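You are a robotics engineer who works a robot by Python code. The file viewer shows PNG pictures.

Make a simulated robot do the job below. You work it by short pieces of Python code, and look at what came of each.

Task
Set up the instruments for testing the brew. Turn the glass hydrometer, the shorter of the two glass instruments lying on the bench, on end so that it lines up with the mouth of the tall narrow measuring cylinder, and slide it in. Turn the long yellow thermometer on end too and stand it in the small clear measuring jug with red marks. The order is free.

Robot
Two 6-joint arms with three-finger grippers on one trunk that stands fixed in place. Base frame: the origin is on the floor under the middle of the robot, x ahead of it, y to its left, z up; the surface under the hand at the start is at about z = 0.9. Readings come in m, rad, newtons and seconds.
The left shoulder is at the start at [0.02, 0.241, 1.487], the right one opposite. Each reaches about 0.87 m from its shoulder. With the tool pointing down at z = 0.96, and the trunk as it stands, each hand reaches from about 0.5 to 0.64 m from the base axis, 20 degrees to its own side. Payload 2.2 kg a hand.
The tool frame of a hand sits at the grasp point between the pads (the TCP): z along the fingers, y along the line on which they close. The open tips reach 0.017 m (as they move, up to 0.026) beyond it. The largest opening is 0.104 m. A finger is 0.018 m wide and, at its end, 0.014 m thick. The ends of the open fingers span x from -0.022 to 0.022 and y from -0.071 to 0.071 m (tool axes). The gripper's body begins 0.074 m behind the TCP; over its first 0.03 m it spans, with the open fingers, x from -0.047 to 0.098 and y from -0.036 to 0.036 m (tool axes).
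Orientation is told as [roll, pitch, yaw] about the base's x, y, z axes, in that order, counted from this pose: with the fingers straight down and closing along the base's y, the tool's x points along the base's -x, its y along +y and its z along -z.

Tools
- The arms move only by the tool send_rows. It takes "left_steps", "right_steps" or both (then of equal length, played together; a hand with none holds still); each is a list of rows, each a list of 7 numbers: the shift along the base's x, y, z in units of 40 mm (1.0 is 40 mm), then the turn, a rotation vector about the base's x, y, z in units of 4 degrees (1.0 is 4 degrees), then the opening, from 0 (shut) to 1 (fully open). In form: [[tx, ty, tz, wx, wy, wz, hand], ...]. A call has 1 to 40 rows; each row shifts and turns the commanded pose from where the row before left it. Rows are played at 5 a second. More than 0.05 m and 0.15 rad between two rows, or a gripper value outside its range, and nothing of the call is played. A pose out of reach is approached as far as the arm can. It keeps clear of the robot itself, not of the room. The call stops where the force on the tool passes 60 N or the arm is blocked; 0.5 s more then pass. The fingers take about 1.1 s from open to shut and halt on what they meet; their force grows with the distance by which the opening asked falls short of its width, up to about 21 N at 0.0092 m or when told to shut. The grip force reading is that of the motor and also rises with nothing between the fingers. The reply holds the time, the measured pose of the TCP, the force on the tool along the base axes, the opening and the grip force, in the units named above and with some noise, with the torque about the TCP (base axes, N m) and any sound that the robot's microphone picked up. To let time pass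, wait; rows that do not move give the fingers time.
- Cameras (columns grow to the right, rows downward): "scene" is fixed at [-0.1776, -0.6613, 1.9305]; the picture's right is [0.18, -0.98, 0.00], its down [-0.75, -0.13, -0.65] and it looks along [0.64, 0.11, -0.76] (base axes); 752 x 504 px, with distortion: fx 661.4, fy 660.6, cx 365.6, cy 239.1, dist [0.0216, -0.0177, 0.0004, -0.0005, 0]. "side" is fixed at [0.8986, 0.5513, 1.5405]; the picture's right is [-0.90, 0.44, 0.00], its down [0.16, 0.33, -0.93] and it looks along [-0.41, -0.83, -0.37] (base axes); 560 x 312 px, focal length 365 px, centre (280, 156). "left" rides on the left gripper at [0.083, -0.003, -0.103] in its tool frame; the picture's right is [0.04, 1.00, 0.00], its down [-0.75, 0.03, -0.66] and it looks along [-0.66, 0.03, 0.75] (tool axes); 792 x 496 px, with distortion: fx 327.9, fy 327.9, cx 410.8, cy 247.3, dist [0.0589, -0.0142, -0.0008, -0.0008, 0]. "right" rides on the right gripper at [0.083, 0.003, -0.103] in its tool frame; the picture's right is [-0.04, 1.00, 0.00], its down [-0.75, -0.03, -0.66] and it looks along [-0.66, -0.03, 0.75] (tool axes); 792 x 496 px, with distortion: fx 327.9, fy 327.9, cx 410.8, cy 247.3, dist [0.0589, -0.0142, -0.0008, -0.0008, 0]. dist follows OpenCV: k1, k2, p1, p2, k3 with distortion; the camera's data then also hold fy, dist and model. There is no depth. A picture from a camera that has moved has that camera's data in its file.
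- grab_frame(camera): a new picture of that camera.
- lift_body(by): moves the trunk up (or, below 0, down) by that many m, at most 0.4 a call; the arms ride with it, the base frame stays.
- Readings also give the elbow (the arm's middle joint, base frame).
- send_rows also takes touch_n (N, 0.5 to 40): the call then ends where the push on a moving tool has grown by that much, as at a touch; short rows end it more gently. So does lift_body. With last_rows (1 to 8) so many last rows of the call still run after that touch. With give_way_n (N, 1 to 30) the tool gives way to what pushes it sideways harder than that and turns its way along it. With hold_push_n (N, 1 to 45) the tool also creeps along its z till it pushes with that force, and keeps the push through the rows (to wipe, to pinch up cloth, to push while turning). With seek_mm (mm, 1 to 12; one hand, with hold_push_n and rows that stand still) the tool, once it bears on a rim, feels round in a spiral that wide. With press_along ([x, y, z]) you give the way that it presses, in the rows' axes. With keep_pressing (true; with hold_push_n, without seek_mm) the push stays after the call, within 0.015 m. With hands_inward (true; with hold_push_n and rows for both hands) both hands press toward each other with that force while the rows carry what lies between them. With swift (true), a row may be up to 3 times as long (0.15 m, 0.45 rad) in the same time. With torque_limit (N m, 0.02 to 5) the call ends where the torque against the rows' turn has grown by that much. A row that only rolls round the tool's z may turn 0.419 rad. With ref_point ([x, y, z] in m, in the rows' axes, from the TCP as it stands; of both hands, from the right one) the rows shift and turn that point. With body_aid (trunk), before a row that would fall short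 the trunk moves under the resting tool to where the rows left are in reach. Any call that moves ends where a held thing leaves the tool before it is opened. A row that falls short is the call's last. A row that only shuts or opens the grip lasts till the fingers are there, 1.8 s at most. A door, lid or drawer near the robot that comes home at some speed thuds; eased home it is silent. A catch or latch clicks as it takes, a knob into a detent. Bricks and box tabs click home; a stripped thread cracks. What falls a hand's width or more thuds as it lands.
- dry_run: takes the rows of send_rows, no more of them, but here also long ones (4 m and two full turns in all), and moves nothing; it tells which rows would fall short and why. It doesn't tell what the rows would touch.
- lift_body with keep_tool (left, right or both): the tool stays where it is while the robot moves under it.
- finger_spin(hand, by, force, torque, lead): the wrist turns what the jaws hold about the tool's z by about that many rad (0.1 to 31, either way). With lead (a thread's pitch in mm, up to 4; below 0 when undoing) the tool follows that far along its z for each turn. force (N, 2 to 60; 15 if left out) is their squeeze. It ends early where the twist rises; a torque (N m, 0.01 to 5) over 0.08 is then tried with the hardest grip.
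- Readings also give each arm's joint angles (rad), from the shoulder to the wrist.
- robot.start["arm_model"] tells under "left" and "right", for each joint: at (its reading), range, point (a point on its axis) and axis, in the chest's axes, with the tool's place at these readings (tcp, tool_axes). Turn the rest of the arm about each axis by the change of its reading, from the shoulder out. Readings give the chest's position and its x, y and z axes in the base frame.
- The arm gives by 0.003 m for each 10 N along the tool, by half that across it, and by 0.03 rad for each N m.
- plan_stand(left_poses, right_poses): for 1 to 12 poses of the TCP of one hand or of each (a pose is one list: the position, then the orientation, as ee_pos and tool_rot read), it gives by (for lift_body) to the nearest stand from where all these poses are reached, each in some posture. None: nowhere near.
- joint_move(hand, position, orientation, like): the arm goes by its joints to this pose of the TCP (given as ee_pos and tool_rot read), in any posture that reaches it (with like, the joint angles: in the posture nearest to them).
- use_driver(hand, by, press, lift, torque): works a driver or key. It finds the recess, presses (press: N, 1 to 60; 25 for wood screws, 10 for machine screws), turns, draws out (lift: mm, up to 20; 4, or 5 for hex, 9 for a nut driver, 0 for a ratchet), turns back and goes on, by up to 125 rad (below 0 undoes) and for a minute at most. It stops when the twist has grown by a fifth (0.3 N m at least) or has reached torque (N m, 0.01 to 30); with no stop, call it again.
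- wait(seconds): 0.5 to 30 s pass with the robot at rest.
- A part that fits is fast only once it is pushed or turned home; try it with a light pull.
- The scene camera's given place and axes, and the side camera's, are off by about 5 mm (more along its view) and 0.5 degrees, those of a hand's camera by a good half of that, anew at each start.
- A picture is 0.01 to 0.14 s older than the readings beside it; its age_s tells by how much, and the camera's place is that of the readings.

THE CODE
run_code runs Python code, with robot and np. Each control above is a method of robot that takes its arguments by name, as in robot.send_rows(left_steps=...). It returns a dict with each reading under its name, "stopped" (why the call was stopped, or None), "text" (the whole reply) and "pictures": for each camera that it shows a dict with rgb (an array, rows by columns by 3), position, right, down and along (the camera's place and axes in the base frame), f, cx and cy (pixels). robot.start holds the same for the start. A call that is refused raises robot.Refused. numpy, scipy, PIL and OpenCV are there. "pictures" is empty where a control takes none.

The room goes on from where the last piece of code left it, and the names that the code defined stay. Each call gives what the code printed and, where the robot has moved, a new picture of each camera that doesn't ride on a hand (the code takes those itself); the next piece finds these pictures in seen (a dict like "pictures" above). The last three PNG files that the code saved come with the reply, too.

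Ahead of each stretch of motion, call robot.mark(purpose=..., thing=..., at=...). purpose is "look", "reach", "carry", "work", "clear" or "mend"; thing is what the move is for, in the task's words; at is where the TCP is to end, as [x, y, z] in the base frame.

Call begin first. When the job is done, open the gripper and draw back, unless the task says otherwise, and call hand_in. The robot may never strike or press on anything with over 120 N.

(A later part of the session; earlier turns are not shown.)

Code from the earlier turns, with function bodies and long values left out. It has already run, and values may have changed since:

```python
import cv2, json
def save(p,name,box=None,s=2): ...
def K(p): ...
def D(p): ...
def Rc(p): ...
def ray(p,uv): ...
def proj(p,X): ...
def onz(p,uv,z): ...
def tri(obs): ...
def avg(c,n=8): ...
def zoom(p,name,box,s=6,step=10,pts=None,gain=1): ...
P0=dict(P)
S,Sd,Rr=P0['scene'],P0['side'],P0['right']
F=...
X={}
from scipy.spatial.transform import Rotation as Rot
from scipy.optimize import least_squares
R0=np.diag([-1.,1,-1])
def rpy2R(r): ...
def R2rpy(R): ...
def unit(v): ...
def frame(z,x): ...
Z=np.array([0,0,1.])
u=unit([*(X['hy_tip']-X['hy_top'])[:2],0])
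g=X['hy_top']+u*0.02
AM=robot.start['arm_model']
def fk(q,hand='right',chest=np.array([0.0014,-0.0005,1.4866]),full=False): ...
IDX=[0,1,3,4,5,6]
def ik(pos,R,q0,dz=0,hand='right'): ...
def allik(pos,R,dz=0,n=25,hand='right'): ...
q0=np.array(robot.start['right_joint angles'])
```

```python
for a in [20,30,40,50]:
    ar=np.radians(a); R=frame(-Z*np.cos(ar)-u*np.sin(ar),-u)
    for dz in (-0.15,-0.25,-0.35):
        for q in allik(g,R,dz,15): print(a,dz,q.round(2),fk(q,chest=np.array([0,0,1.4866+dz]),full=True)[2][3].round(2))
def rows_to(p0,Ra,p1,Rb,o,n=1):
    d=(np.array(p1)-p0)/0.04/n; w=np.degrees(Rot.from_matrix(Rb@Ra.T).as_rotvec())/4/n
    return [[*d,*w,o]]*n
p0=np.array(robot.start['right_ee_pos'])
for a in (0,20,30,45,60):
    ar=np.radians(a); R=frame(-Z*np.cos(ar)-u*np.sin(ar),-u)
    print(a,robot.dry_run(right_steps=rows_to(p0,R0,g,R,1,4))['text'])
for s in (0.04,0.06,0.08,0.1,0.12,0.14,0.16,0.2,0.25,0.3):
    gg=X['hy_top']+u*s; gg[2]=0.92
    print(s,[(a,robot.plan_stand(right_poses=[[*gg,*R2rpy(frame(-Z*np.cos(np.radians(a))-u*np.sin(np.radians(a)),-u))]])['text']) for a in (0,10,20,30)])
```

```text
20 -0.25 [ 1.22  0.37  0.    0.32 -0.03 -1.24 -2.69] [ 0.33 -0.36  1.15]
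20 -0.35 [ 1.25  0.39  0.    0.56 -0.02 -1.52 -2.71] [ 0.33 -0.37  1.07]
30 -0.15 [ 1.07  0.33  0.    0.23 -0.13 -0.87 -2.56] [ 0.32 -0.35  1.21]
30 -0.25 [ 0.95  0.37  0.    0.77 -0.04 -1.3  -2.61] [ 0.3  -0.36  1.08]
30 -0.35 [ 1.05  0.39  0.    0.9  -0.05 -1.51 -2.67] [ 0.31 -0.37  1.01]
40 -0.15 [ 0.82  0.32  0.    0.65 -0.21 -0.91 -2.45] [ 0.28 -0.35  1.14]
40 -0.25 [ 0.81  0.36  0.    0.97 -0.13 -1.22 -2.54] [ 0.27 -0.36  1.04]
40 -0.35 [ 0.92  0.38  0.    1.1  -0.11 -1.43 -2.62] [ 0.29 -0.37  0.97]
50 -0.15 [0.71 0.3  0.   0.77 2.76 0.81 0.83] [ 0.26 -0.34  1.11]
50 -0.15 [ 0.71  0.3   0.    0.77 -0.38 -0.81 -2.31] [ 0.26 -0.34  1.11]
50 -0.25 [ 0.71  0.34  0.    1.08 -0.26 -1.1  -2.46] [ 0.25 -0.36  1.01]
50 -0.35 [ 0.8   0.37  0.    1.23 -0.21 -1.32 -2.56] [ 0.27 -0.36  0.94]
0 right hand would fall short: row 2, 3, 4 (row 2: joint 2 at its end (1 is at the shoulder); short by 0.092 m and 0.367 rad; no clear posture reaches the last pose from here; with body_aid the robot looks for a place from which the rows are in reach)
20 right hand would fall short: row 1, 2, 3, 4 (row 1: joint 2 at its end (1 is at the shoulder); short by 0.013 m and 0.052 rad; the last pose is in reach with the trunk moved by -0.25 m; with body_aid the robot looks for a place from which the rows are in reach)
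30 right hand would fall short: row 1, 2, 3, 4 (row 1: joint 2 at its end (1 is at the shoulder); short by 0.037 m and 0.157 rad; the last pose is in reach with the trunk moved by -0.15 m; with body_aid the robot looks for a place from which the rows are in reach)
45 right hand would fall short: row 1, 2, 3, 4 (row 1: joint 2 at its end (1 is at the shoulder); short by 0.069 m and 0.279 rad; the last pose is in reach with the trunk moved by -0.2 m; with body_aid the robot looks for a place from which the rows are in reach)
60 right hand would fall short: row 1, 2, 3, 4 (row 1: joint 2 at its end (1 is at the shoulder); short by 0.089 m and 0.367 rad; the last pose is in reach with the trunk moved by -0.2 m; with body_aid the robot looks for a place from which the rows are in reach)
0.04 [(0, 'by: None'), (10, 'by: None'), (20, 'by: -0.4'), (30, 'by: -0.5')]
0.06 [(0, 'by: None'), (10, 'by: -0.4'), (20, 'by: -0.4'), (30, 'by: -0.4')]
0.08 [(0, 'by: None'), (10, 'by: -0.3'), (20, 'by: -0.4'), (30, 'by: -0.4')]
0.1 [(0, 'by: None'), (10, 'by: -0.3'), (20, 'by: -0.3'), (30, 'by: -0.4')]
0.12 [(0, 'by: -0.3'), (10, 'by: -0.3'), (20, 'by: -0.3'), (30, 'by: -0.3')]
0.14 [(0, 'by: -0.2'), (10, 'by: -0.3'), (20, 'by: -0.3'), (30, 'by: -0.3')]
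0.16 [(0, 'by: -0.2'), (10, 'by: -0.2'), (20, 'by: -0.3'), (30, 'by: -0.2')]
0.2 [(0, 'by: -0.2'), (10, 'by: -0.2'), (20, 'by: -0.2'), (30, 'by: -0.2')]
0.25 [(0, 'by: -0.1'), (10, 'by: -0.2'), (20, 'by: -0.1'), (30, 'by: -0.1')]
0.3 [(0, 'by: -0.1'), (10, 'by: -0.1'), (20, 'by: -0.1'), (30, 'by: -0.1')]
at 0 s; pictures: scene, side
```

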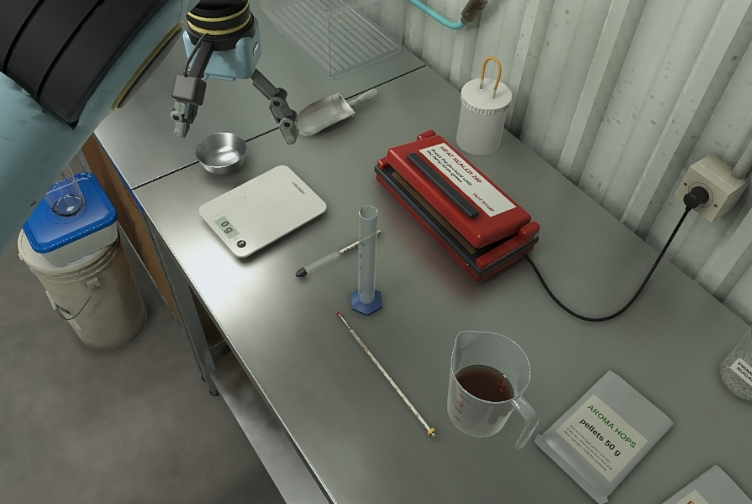

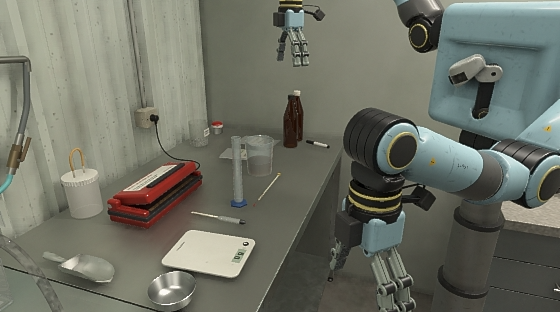

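```python
P0['left']=avg('left')
qL=np.array(robot.start['left_joint angles']); pL,RL,ptsL=fk(qL,'left',full=True)
w=ptsL[5]
pts=[w+[0.047*np.cos(t),s,0.047*np.sin(t)] for t in np.linspace(0,6.28,30) for s in (-0.05,0.05)]
pts+=[pL+RL@[x,y,0.017] for x in (-.022,-.004,.004,.022) for y in (0.052,0.066)]
zoom(Sd,'a.png',(320,90,560,312),5,20,proj(Sd,np.array(pts)))
pR,RR=fk(q0)
pts=[pR+RR@[x,y,z] for x in (-.022,-.004,.004,.022) for y in (0.052,0.066) for z in (0.017,0)]+[pR+RR@[x,-y,z] for x in (-.009,.009) for y in (0.052,0.066) for z in (0.017,0)]
zoom(Rr,'b.png',(180,140,660,360),3,20,proj(Rr,np.array(pts)),1.3)
print(tri([(S,(66,180)),(P0['left'],(462,214))]),tri([(S,(88,173)),(P0['left'],(445,215))]))
zoom(Sd,'c.png',(260,0,340,75),12,10,proj(Sd,np.array(pts)))
```

```text
(array([0.9736, 0.3808, 0.6412]), [array([ 1.6, -3.3]), array([ 1.3, -4.1])]) (array([1.0017, 0.3395, 0.631 ]), [array([-0.6,  1.3]), array([-0.5,  1.5])])
at 0 s; pictures: a.png, b.png, c.png
```

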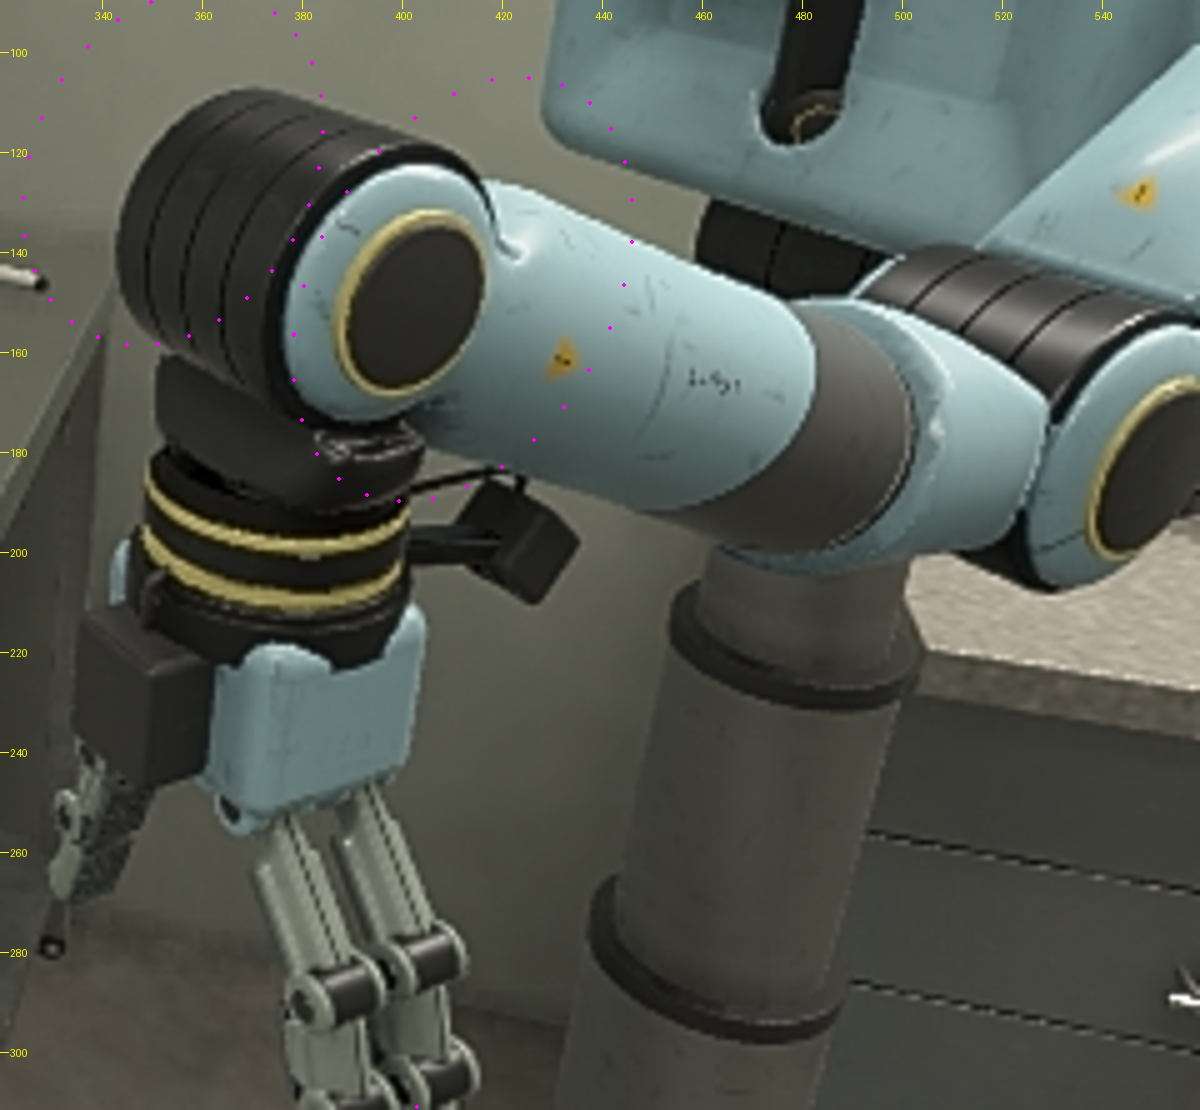

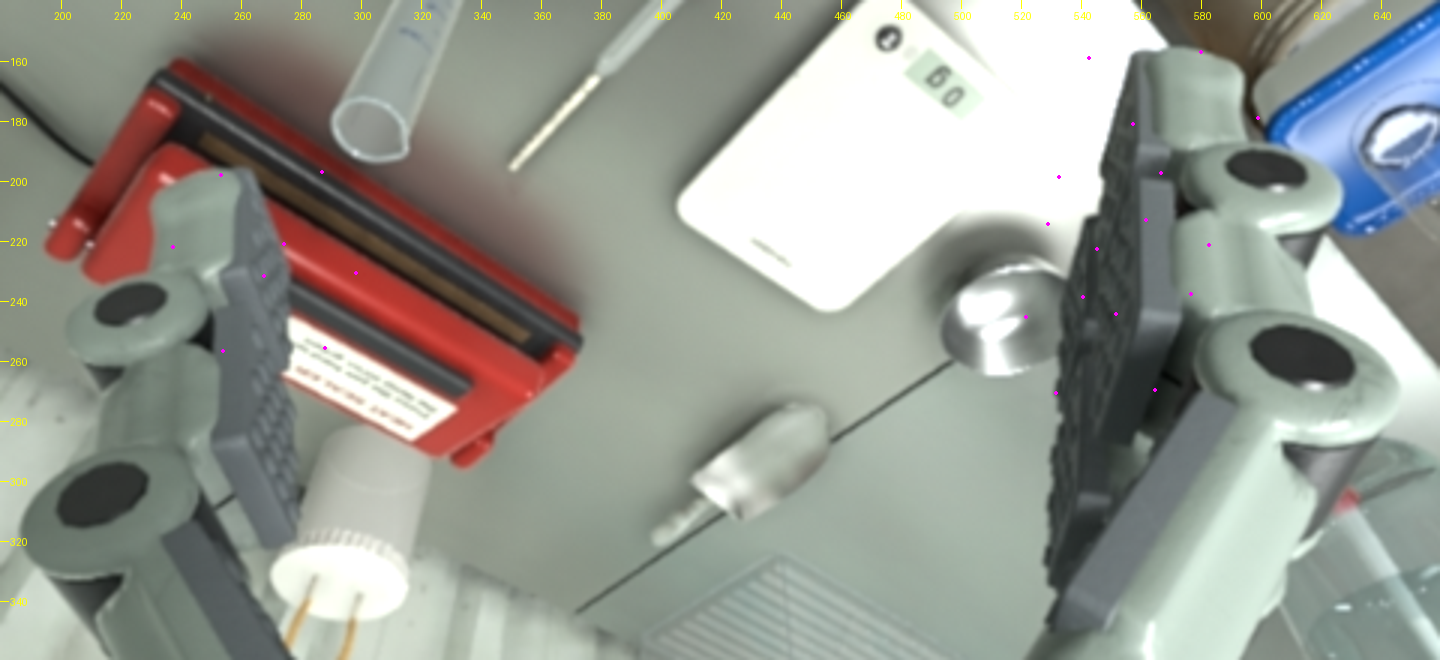

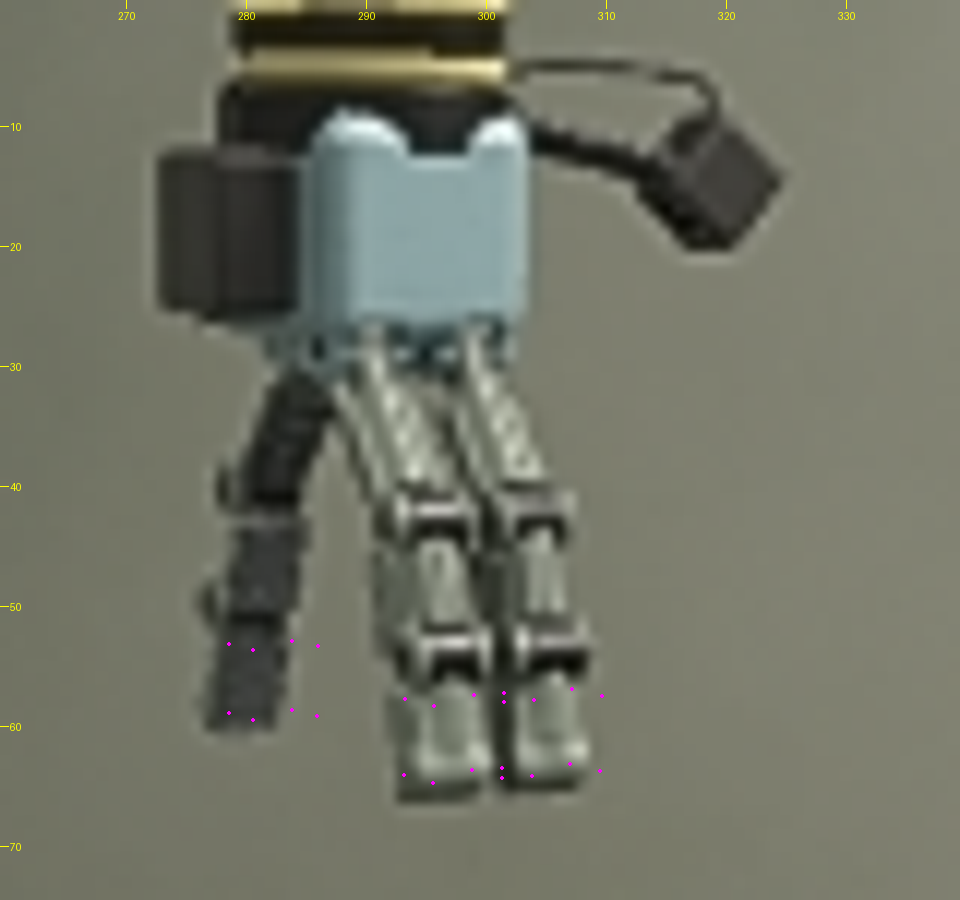

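```python
a=np.radians(17); Rg=frame(-Z*np.cos(a)-u*np.sin(a),-u)
tipc=X['hy_top']+u*0.028; tipc[2]=0.9075
gT=tipc-Rg[:,2]*0.026
print(gT,[ (dz,np.linalg.norm(gT-0.212*Rg[:,2]-np.array([0.0208,-0.2416,1.487+dz])).round(4)) for dz in (-.3,-.33,-.36)])
pre=gT+u*0.025+Z*(0.33+0.075)
qs=allik(pre,Rg); print(pre,qs)
qp=qs[0]
for t in np.linspace(0,1,11):
    p,R,pts=fk(q0+(qp-q0)*t,full=True); print(p,R[:,2].round(2),pts[3].round(2))
```

```text
[ 0.6678 -0.5176  0.9324] [(-0.3, np.float64(0.6482)), (-0.33, np.float64(0.6465)), (-0.36, np.float64(0.6462))]
[ 0.65   -0.5     1.3374] [array([ 1.2212,  0.3841,  0.    ,  0.8583,  0.0056, -1.8328, -2.7058])]
[ 0.3902 -0.407   1.4175] [ 0. -0. -1.] [ 0.1  -0.46  1.74]
[ 0.4138 -0.4801  1.4539] [ 0.19 -0.04 -0.98] [ 0.06 -0.51  1.7 ]
[ 0.4256 -0.5552  1.4758] [ 0.35 -0.1  -0.93] [ 0.03 -0.55  1.65]
[ 0.4309 -0.625   1.478 ] [ 0.45 -0.15 -0.88] [ 0.03 -0.57  1.58]
[ 0.437  -0.6815  1.4594] [ 0.5  -0.2  -0.84] [ 0.04 -0.58  1.52]
[ 0.451  -0.7168  1.4241] [ 0.5  -0.23 -0.83] [ 0.07 -0.58  1.46]
[ 0.4776 -0.7253  1.381 ] [ 0.48 -0.24 -0.85] [ 0.12 -0.56  1.41]
[ 0.5167 -0.7046  1.3417] [ 0.43 -0.22 -0.88] [ 0.17 -0.53  1.38]
[ 0.5638 -0.6564  1.317 ] [ 0.36 -0.19 -0.91] [ 0.23 -0.49  1.37]
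[ 0.6111 -0.5859  1.3146] [ 0.28 -0.18 -0.94] [ 0.29 -0.43  1.38]
[ 0.65   -0.5     1.3374] [ 0.21 -0.21 -0.96] [ 0.33 -0.37  1.41]
at 0 s; pictures: none, as the robot has not moved
```

```python
robot.mark(purpose='reach',thing='glass hydrometer',at=[float(v) for v in gT])
def show(r):
    global last
    last=r
    print({k:r.get(k) for k in ['stopped','t','right_ee_pos','right_tool_rot','right_wrist_force','right_moment','right_opening','right_finger_force','right_joint angles','right_elbow','chest position']})
    known=set(robot.start.keys()); ex={k:v for k,v in r.items() if k not in known}
    if ex: print(ex)
try:
    r=robot.joint_move(hand='right',position=pre.tolist(),orientation=R2rpy(Rg).tolist(),like=qp.tolist()); show(r); print(r['text'])
    P1={c:avg(c) for c in ('scene','side','right')}
    save(P1['right'],'right.png')
except robot.Refused as e: print('refused',e)
```

```text
{'stopped': None, 't': 4.4, 'right_ee_pos': [0.6499, -0.501, 1.3368], 'right_tool_rot': [-0.004, 0.294, 2.362], 'right_wrist_force': [-0.1, -0.1, 0.3], 'right_moment': [0.01, -0.03, -0.01], 'right_opening': 0.104, 'right_finger_force': 0.0, 'right_joint angles': [1.227, 0.386, 0.0, 0.852, 0.009, -1.829, -2.705], 'right_elbow': [0.3295, -0.3691, 1.4085], 'chest position': [0.0017, -0.0003, 1.4861]}
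t: 4.4
left_ee_pos: [0.6131, 0.2408, 1.1905]
left_tool_rot: [0.0, -0.001, -0.001]
left_wrist_force: [-0.2, 0.5, 0.4]
left_moment: [0.02, -0.03, -0.01]
left_opening: 0.1041
left_finger_force: 0.2
left_joint angles: [0.92, 0.0, 0.0, 1.072, -0.002, -1.99, -0.002]
left_elbow: [0.3101, 0.241, 1.3026]
right_ee_pos: [0.6499, -0.501, 1.3368]
right_tool_rot: [-0.004, 0.294, 2.362]
right_wrist_force: [-0.1, -0.1, 0.3]
right_moment: [0.01, -0.03, -0.01]
right_opening: 0.104
right_finger_force: 0.0
right_joint angles: [1.227, 0.386, 0.0, 0.852, 0.009, -1.829, -2.705]
right_elbow: [0.3295, -0.3691, 1.4085]
trunk travel left (down, up): [-0.679, 0.063]
chest position: [0.0017, -0.0003, 1.4861]
chest axes: [[1.0, 0.0, -0.0015], [0.0, 1.0, -0.0001], [0.0015, 0.0001, 1.0]]
at 4 s; pictures: scene, side, right.png
```

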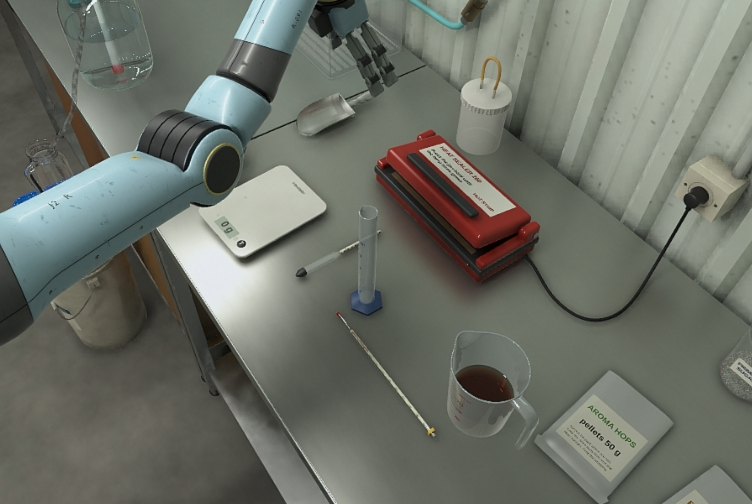

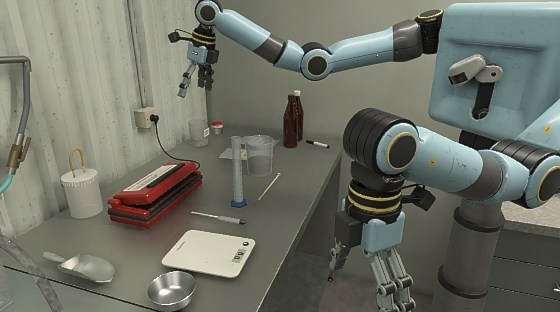

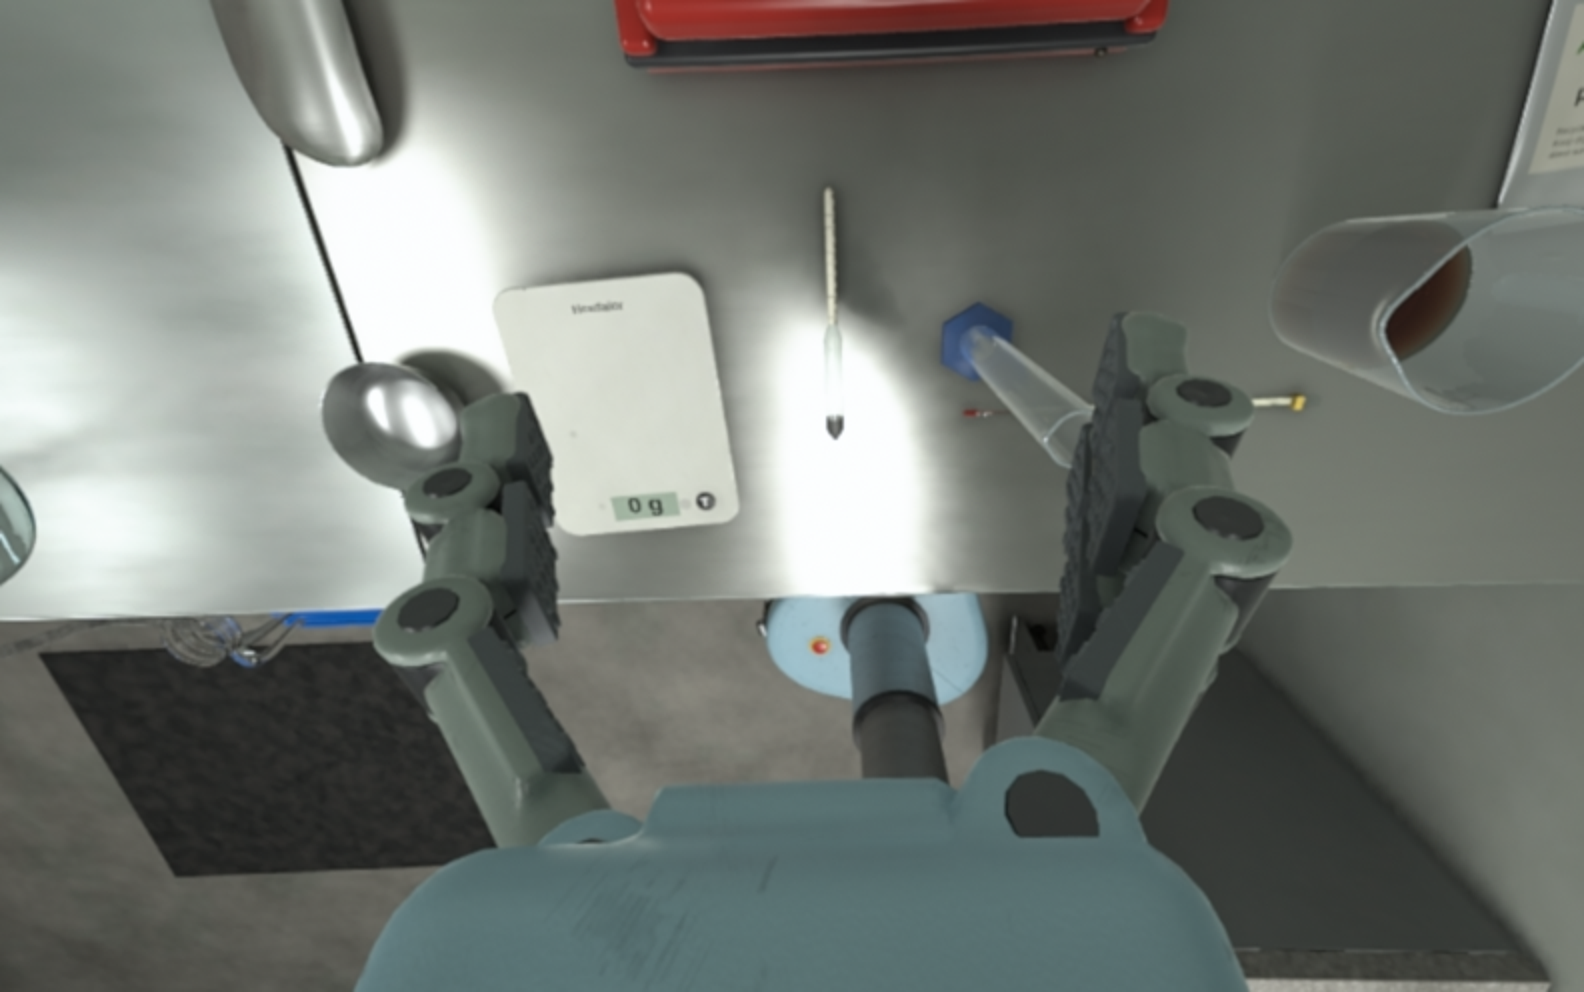

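```python
R1=P1['right']
zoom(R1,'a.png',(390,80,560,240),7)
zoom(R1,'b.png',(610,85,792,225),7)
zoom(R1,'c.png',(230,120,390,280),6)
```

```text
at 4 s; pictures: a.png, b.png, c.png
```

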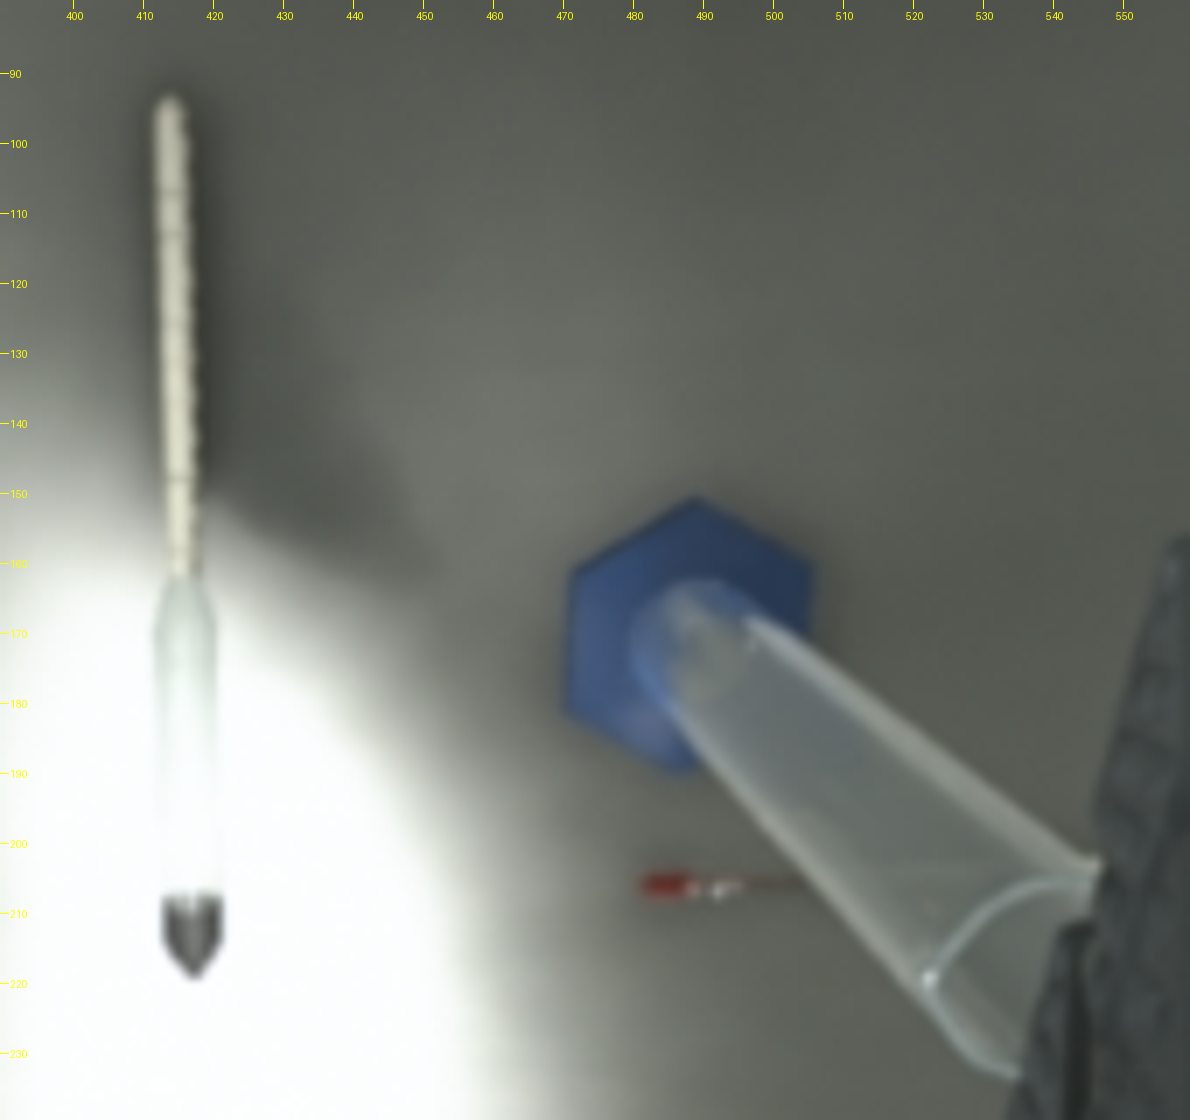

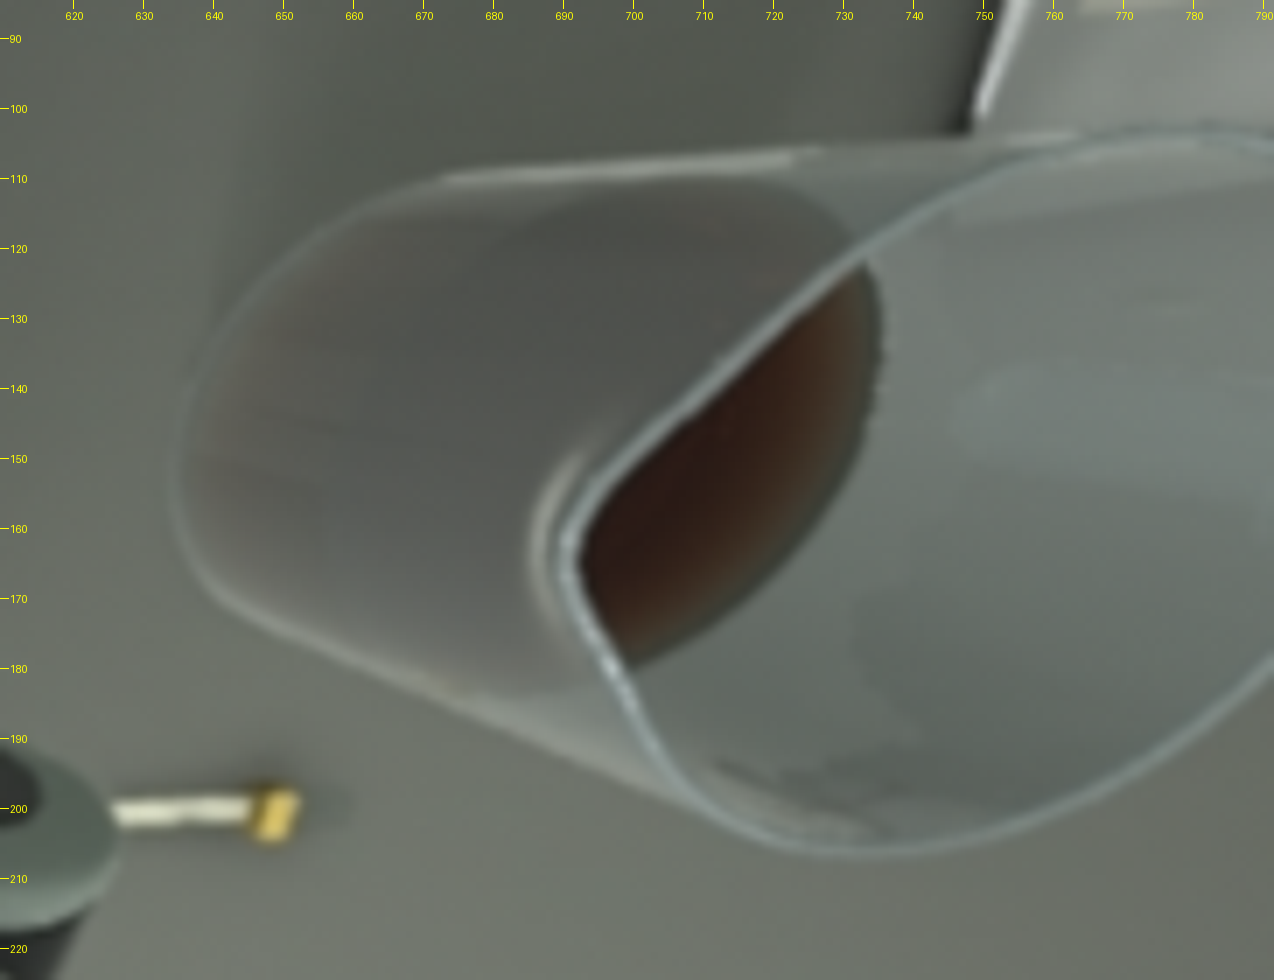

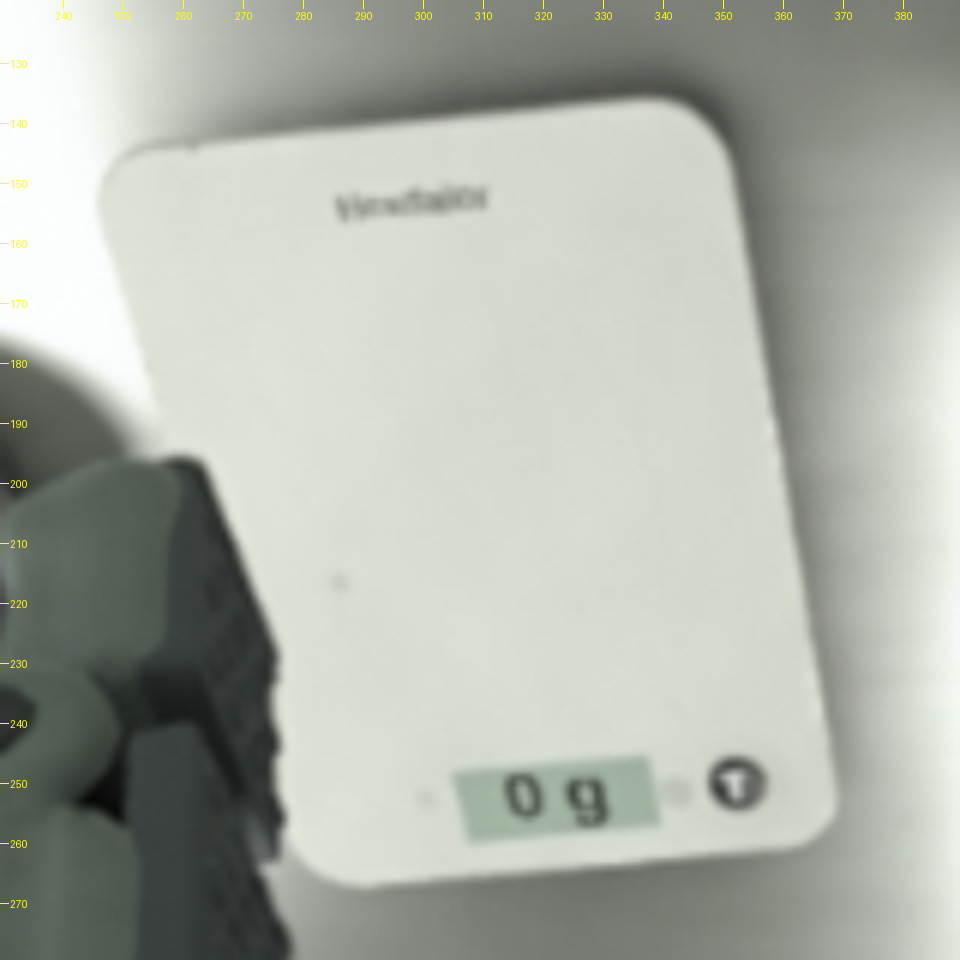

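```python
zoom(S,'a.png',(190,190,280,270),10)
zoom(Rr,'b.png',(450,125,540,205),10)
zoom(Sd,'c.png',(200,220,290,290),10)
```

```text
at 4 s; pictures: a.png, b.png, c.png
```

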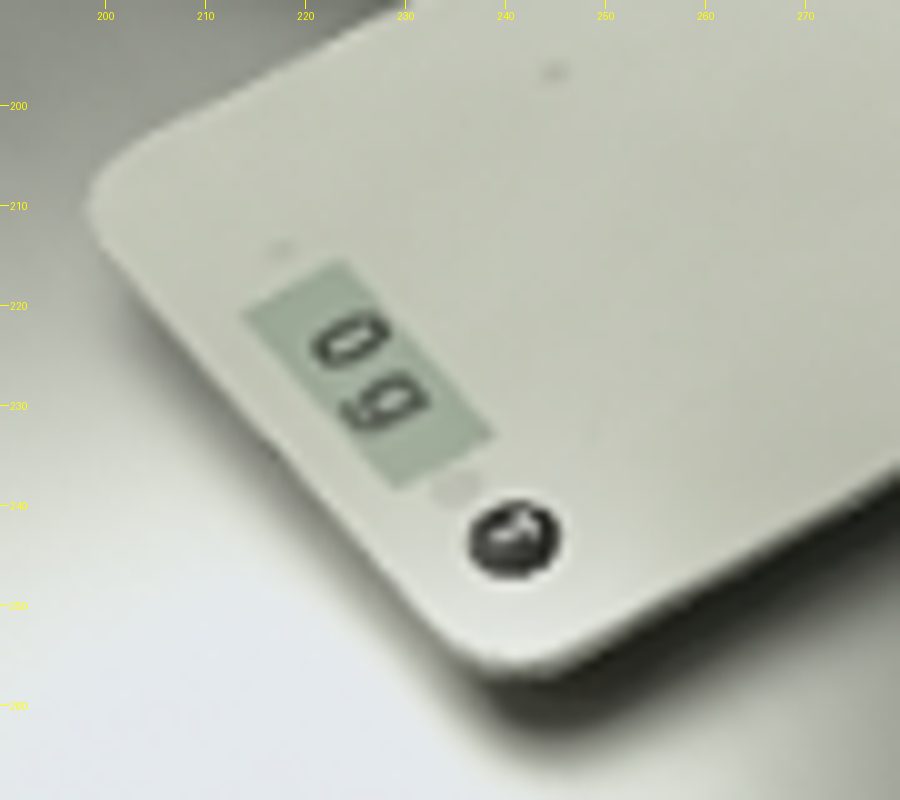

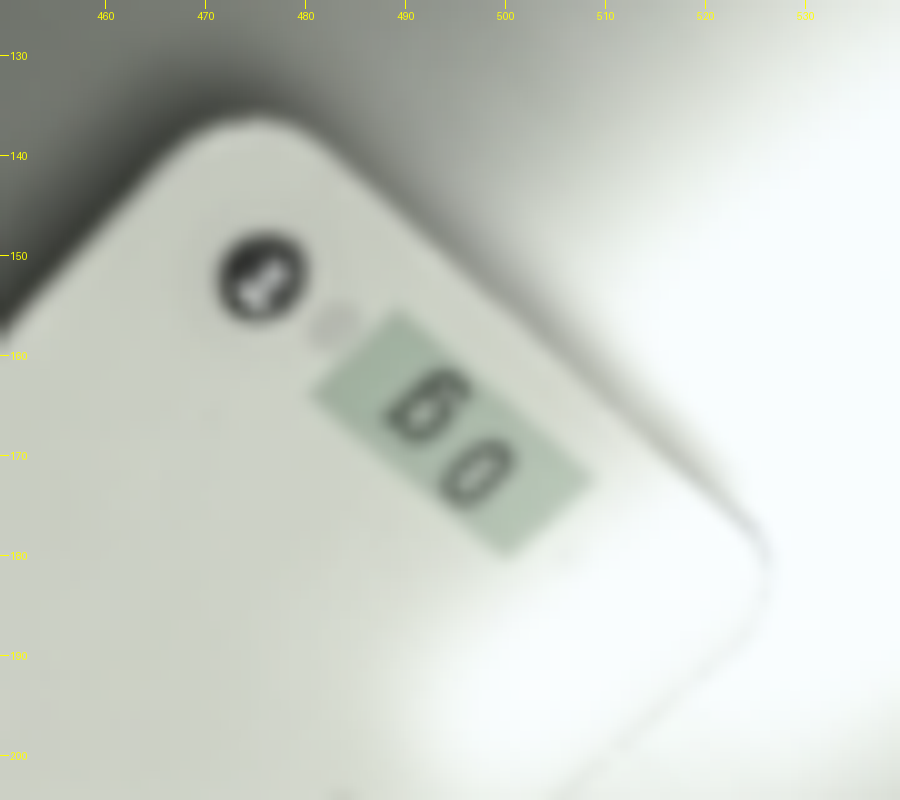

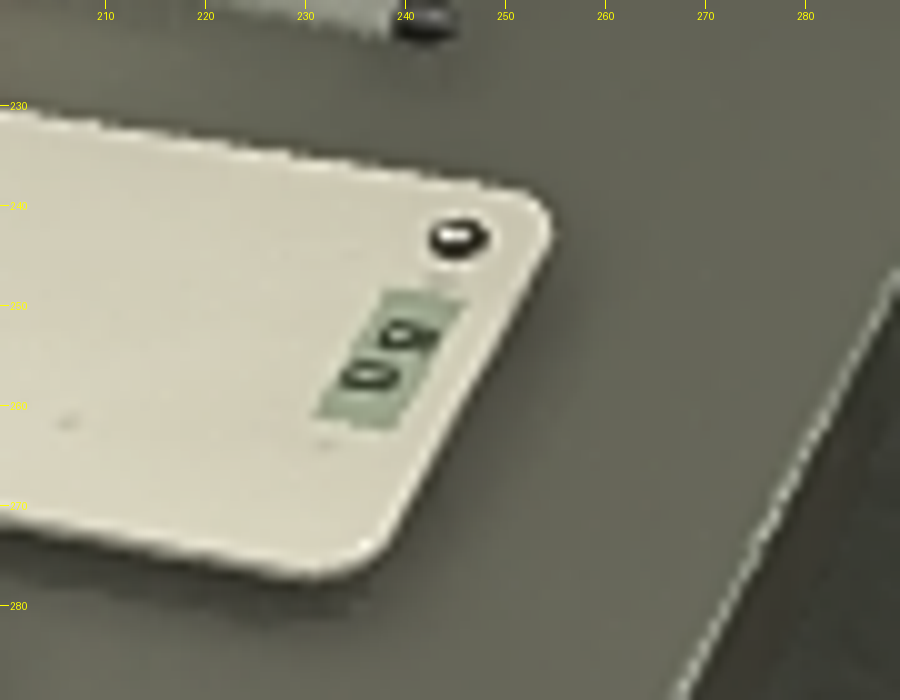

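```python
V={'S':(S,'scene'),'D':(Sd,'side'),'R0':(Rr,'right'),'R1':(R1,'right')}
OB={k:{n:uv for n,uv in zip(('S','D','R0'),v) if uv} for k,v in F.items()}
OB['hy_tip']['R1']=(417.1,219.5);OB['hy_top']['R1']=(413.6,93.6);OB['hy_neck']['R1']=(415.6,161.7)
OB['cyl_base']['R1']=(487.9,170.8);OB['th_bulb']['R1']=(484.2,205.9);OB['th_collar']['R1']=(648.3,201)
OB['btn']={'S':(240.9,243.3),'D':(245.3,243.3),'R0':(475.7,152.1),'R1':(352.3,249.9)}
OB['zero']={'S':(224.6,223.5),'D':(236.4,257),'R0':(497.1,172),'R1':(316.7,252.1)}
OB['spot']={'S':(244.9,196.6),'D':(206.2,261.6),'R0':(483.7,204.8),'R1':(286,216.5)}
OB['spout']={'S':(459,333),'R0':(155.5,53),'R1':(690.7,161.5)}
def corr(p,c):
    q=dict(p); R=Rc(p); U,_,Vt=np.linalg.svd(R); R=U@Vt
    q['position']=np.array(p['position'])+R@c[:3]; R=R@cv2.Rodrigues(np.array(c[3:6],float))[0]
    q['right'],q['down'],q['along']=R.T; return q
def BA(verbose=True):
    global C,X,VC
    ks=list(OB); cams=['scene','side','right']; hv=[n for n in V if V[n][1]=='right']
    x0=np.r_[np.zeros(18),np.zeros(6*len(hv)),np.concatenate([tri([(V[n][0],uv) for n,uv in OB[k].items()])[0] for k in ks])]
    o=18+6*len(hv)
    sig=np.r_[[.005,.005,.01,.009,.009,.009]*2,[.003,.003,.005,.005,.005,.005],[.0003,.0003,.0003,.0007,.0007,.0007]*len(hv)]
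    def views(x):
        return {n:corr(p,x[6*cams.index(c):6*cams.index(c)+6]+(x[18+6*hv.index(n):24+6*hv.index(n)] if n in hv else 0)) for n,(p,c) in V.items()}
    def f(x):
        W=views(x); r=[x[:o]/sig]
        for i,k in enumerate(ks):
            for n,uv in OB[k].items(): r.append((proj(W[n],x[o+3*i:o+3*i+3])[0]-uv)/(1.5 if k=='spout' else 0.5))
        return np.concatenate(r)
    s=least_squares(f,x0,x_scale=0.005); VC=views(s.x)
    C={c:s.x[6*i:6*i+6] for i,c in enumerate(cams)}; X={k:s.x[o+3*i:o+3*i+3] for i,k in enumerate(ks)}
    sd=np.sqrt(np.diag(np.linalg.inv(s.jac.T@s.jac)))
    if verbose:
        print(C)
        for i,k in enumerate(ks): print(k,X[k],sd[o+3*i:o+3*i+3],{n:tuple(float(z) for z in np.round(proj(VC[n],X[k])[0]-uv,1)) for n,uv in OB[k].items()})
BA()
def segd(a,b,c,d,n=40):
    A=np.linspace(a,b,n);B=np.linspace(c,d,n); return np.linalg.norm(A[:,None]-B[None],axis=2).min()
cb=np.array([*X['cyl_base'][:2],0.9]);ct=cb+[0,0,0.25]
p,R,pts=fk(last['right_joint angles'],chest=np.array([0.0014,-0.0005,1.4866-0.33]),full=True)
print(segd(pts[3],pts[5],cb,ct),segd(pts[5],p,cb,ct),pts)
```

```text
{'scene': array([-0.0014,  0.002 ,  0.0051, -0.0093,  0.0062, -0.0089]), 'side': array([ 0.0008,  0.    ,  0.0017,  0.0021,  0.0053, -0.0023]), 'right': array([ 0.0027, -0.0003, -0.0024, -0.0008,  0.0061,  0.002 ])}
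hy_tip [ 0.5439 -0.4032  0.9072] [0.0009 0.0008 0.0053] {'S': (-0.1, 0.2), 'D': (0.3, -0.0), 'R0': (0.2, 0.4), 'R1': (0.2, -0.2)}
hy_neck [ 0.6154 -0.4738  0.9085] [0.001  0.0008 0.0054] {'S': (-0.2, -0.1), 'D': (-0.1, 0.1), 'R0': (-0.4, -0.1), 'R1': (-0.1, 0.1)}
hy_top [ 0.6865 -0.5441  0.9069] [0.0013 0.0012 0.0056] {'S': (0.4, -0.2), 'D': (0.2, 0.0), 'R0': (-0.0, -0.2), 'R1': (-0.2, 0.1)}
cyl_top [ 0.5166 -0.5452  1.1467] [0.0014 0.0012 0.0044] {'S': (-0.2, 0.1), 'D': (-0.1, 0.0), 'R0': (-0.1, 0.1)}
cyl_base [ 0.5158 -0.5453  0.902 ] [0.001  0.0012 0.0054] {'S': (0.1, 0.1), 'D': (0.1, -0.4), 'R0': (0.1, -0.0), 'R1': (-0.2, -0.1)}
th_bulb [ 0.4747 -0.5006  0.905 ] [0.001  0.001  0.0053] {'S': (0.3, 0.4), 'D': (0.1, -0.1), 'R0': (0.3, 0.4), 'R1': (0.1, 0.3)}
th_n [ 0.4469 -0.5297  0.9034] [0.0012 0.0012 0.0055] {'S': (0.1, -0.6), 'D': (-0.4, 0.3), 'R0': (-0.0, -0.6)}
th_collar [ 0.2811 -0.6944  0.9068] [0.0022 0.0023 0.0054] {'S': (-0.3, 0.0), 'D': (0.1, -0.1), 'R1': (0.2, -0.3)}
btn [ 0.592  -0.2817  0.9176] [0.0011 0.0011 0.0052] {'S': (-0.1, 0.1), 'D': (-0.0, 0.0), 'R0': (-0.0, 0.2), 'R1': (0.0, 0.0)}
zero [ 0.6364 -0.234   0.9173] [0.0012 0.0013 0.0052] {'S': (-0.1, -0.1), 'D': (0.0, 0.0), 'R0': (0.1, -0.0), 'R1': (0.1, -0.1)}
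spot [ 0.7155 -0.2522  0.9166] [0.0015 0.0013 0.0053] {'S': (-0.0, 0.2), 'D': (-0.1, -0.0), 'R0': (-0.0, 0.1), 'R1': (0.0, 0.1)}
spout [ 0.3891 -0.7146  1.0445] [0.0019 0.0024 0.0048] {'S': (0.6, -1.7), 'R0': (0.4, -1.6), 'R1': (-0.2, -0.4)}
0.11479100968649039 0.12750541120067346 [[ 0.0208 -0.1706  1.1569]
 [ 0.0208 -0.2416  1.1569]
 [ 0.1106 -0.2803  1.1248]
 [ 0.3304 -0.3708  1.0785]
 [ 0.4275 -0.4046  1.1035]
 [ 0.6059 -0.4579  1.2119]
 [ 0.6176 -0.4691  1.1593]]
at 4 s; pictures: none, as the robot has not moved
```

```python
robot.mark(purpose='reach',thing='glass hydrometer',at=[0.662,-0.52,0.93])
r=robot.lift_body(by=-0.33); show(r)
R2=avg('right'); save(R2,'right.png')
zoom(R2,'a.png',(340,40,660,400),3,20,proj(corr(R2,C['right']),np.array(list(X.values()))))
```

```text
{'stopped': None, 't': 9.7, 'right_ee_pos': [0.6498, -0.5005, 1.006], 'right_tool_rot': [-0.003, 0.297, 2.36], 'right_wrist_force': [0.5, -0.5, 0.1], 'right_moment': [0.03, 0.02, -0.01], 'right_opening': 0.104, 'right_finger_force': 0.1, 'right_joint angles': [1.225, 0.414, 0.0, 1.018, 0.054, -1.916, -2.693], 'right_elbow': [0.3412, -0.3781, 1.0534], 'chest position': [0.0233, -0.0012, 1.1579]}
at 10 s; pictures: scene, side, right.png, a.png
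```

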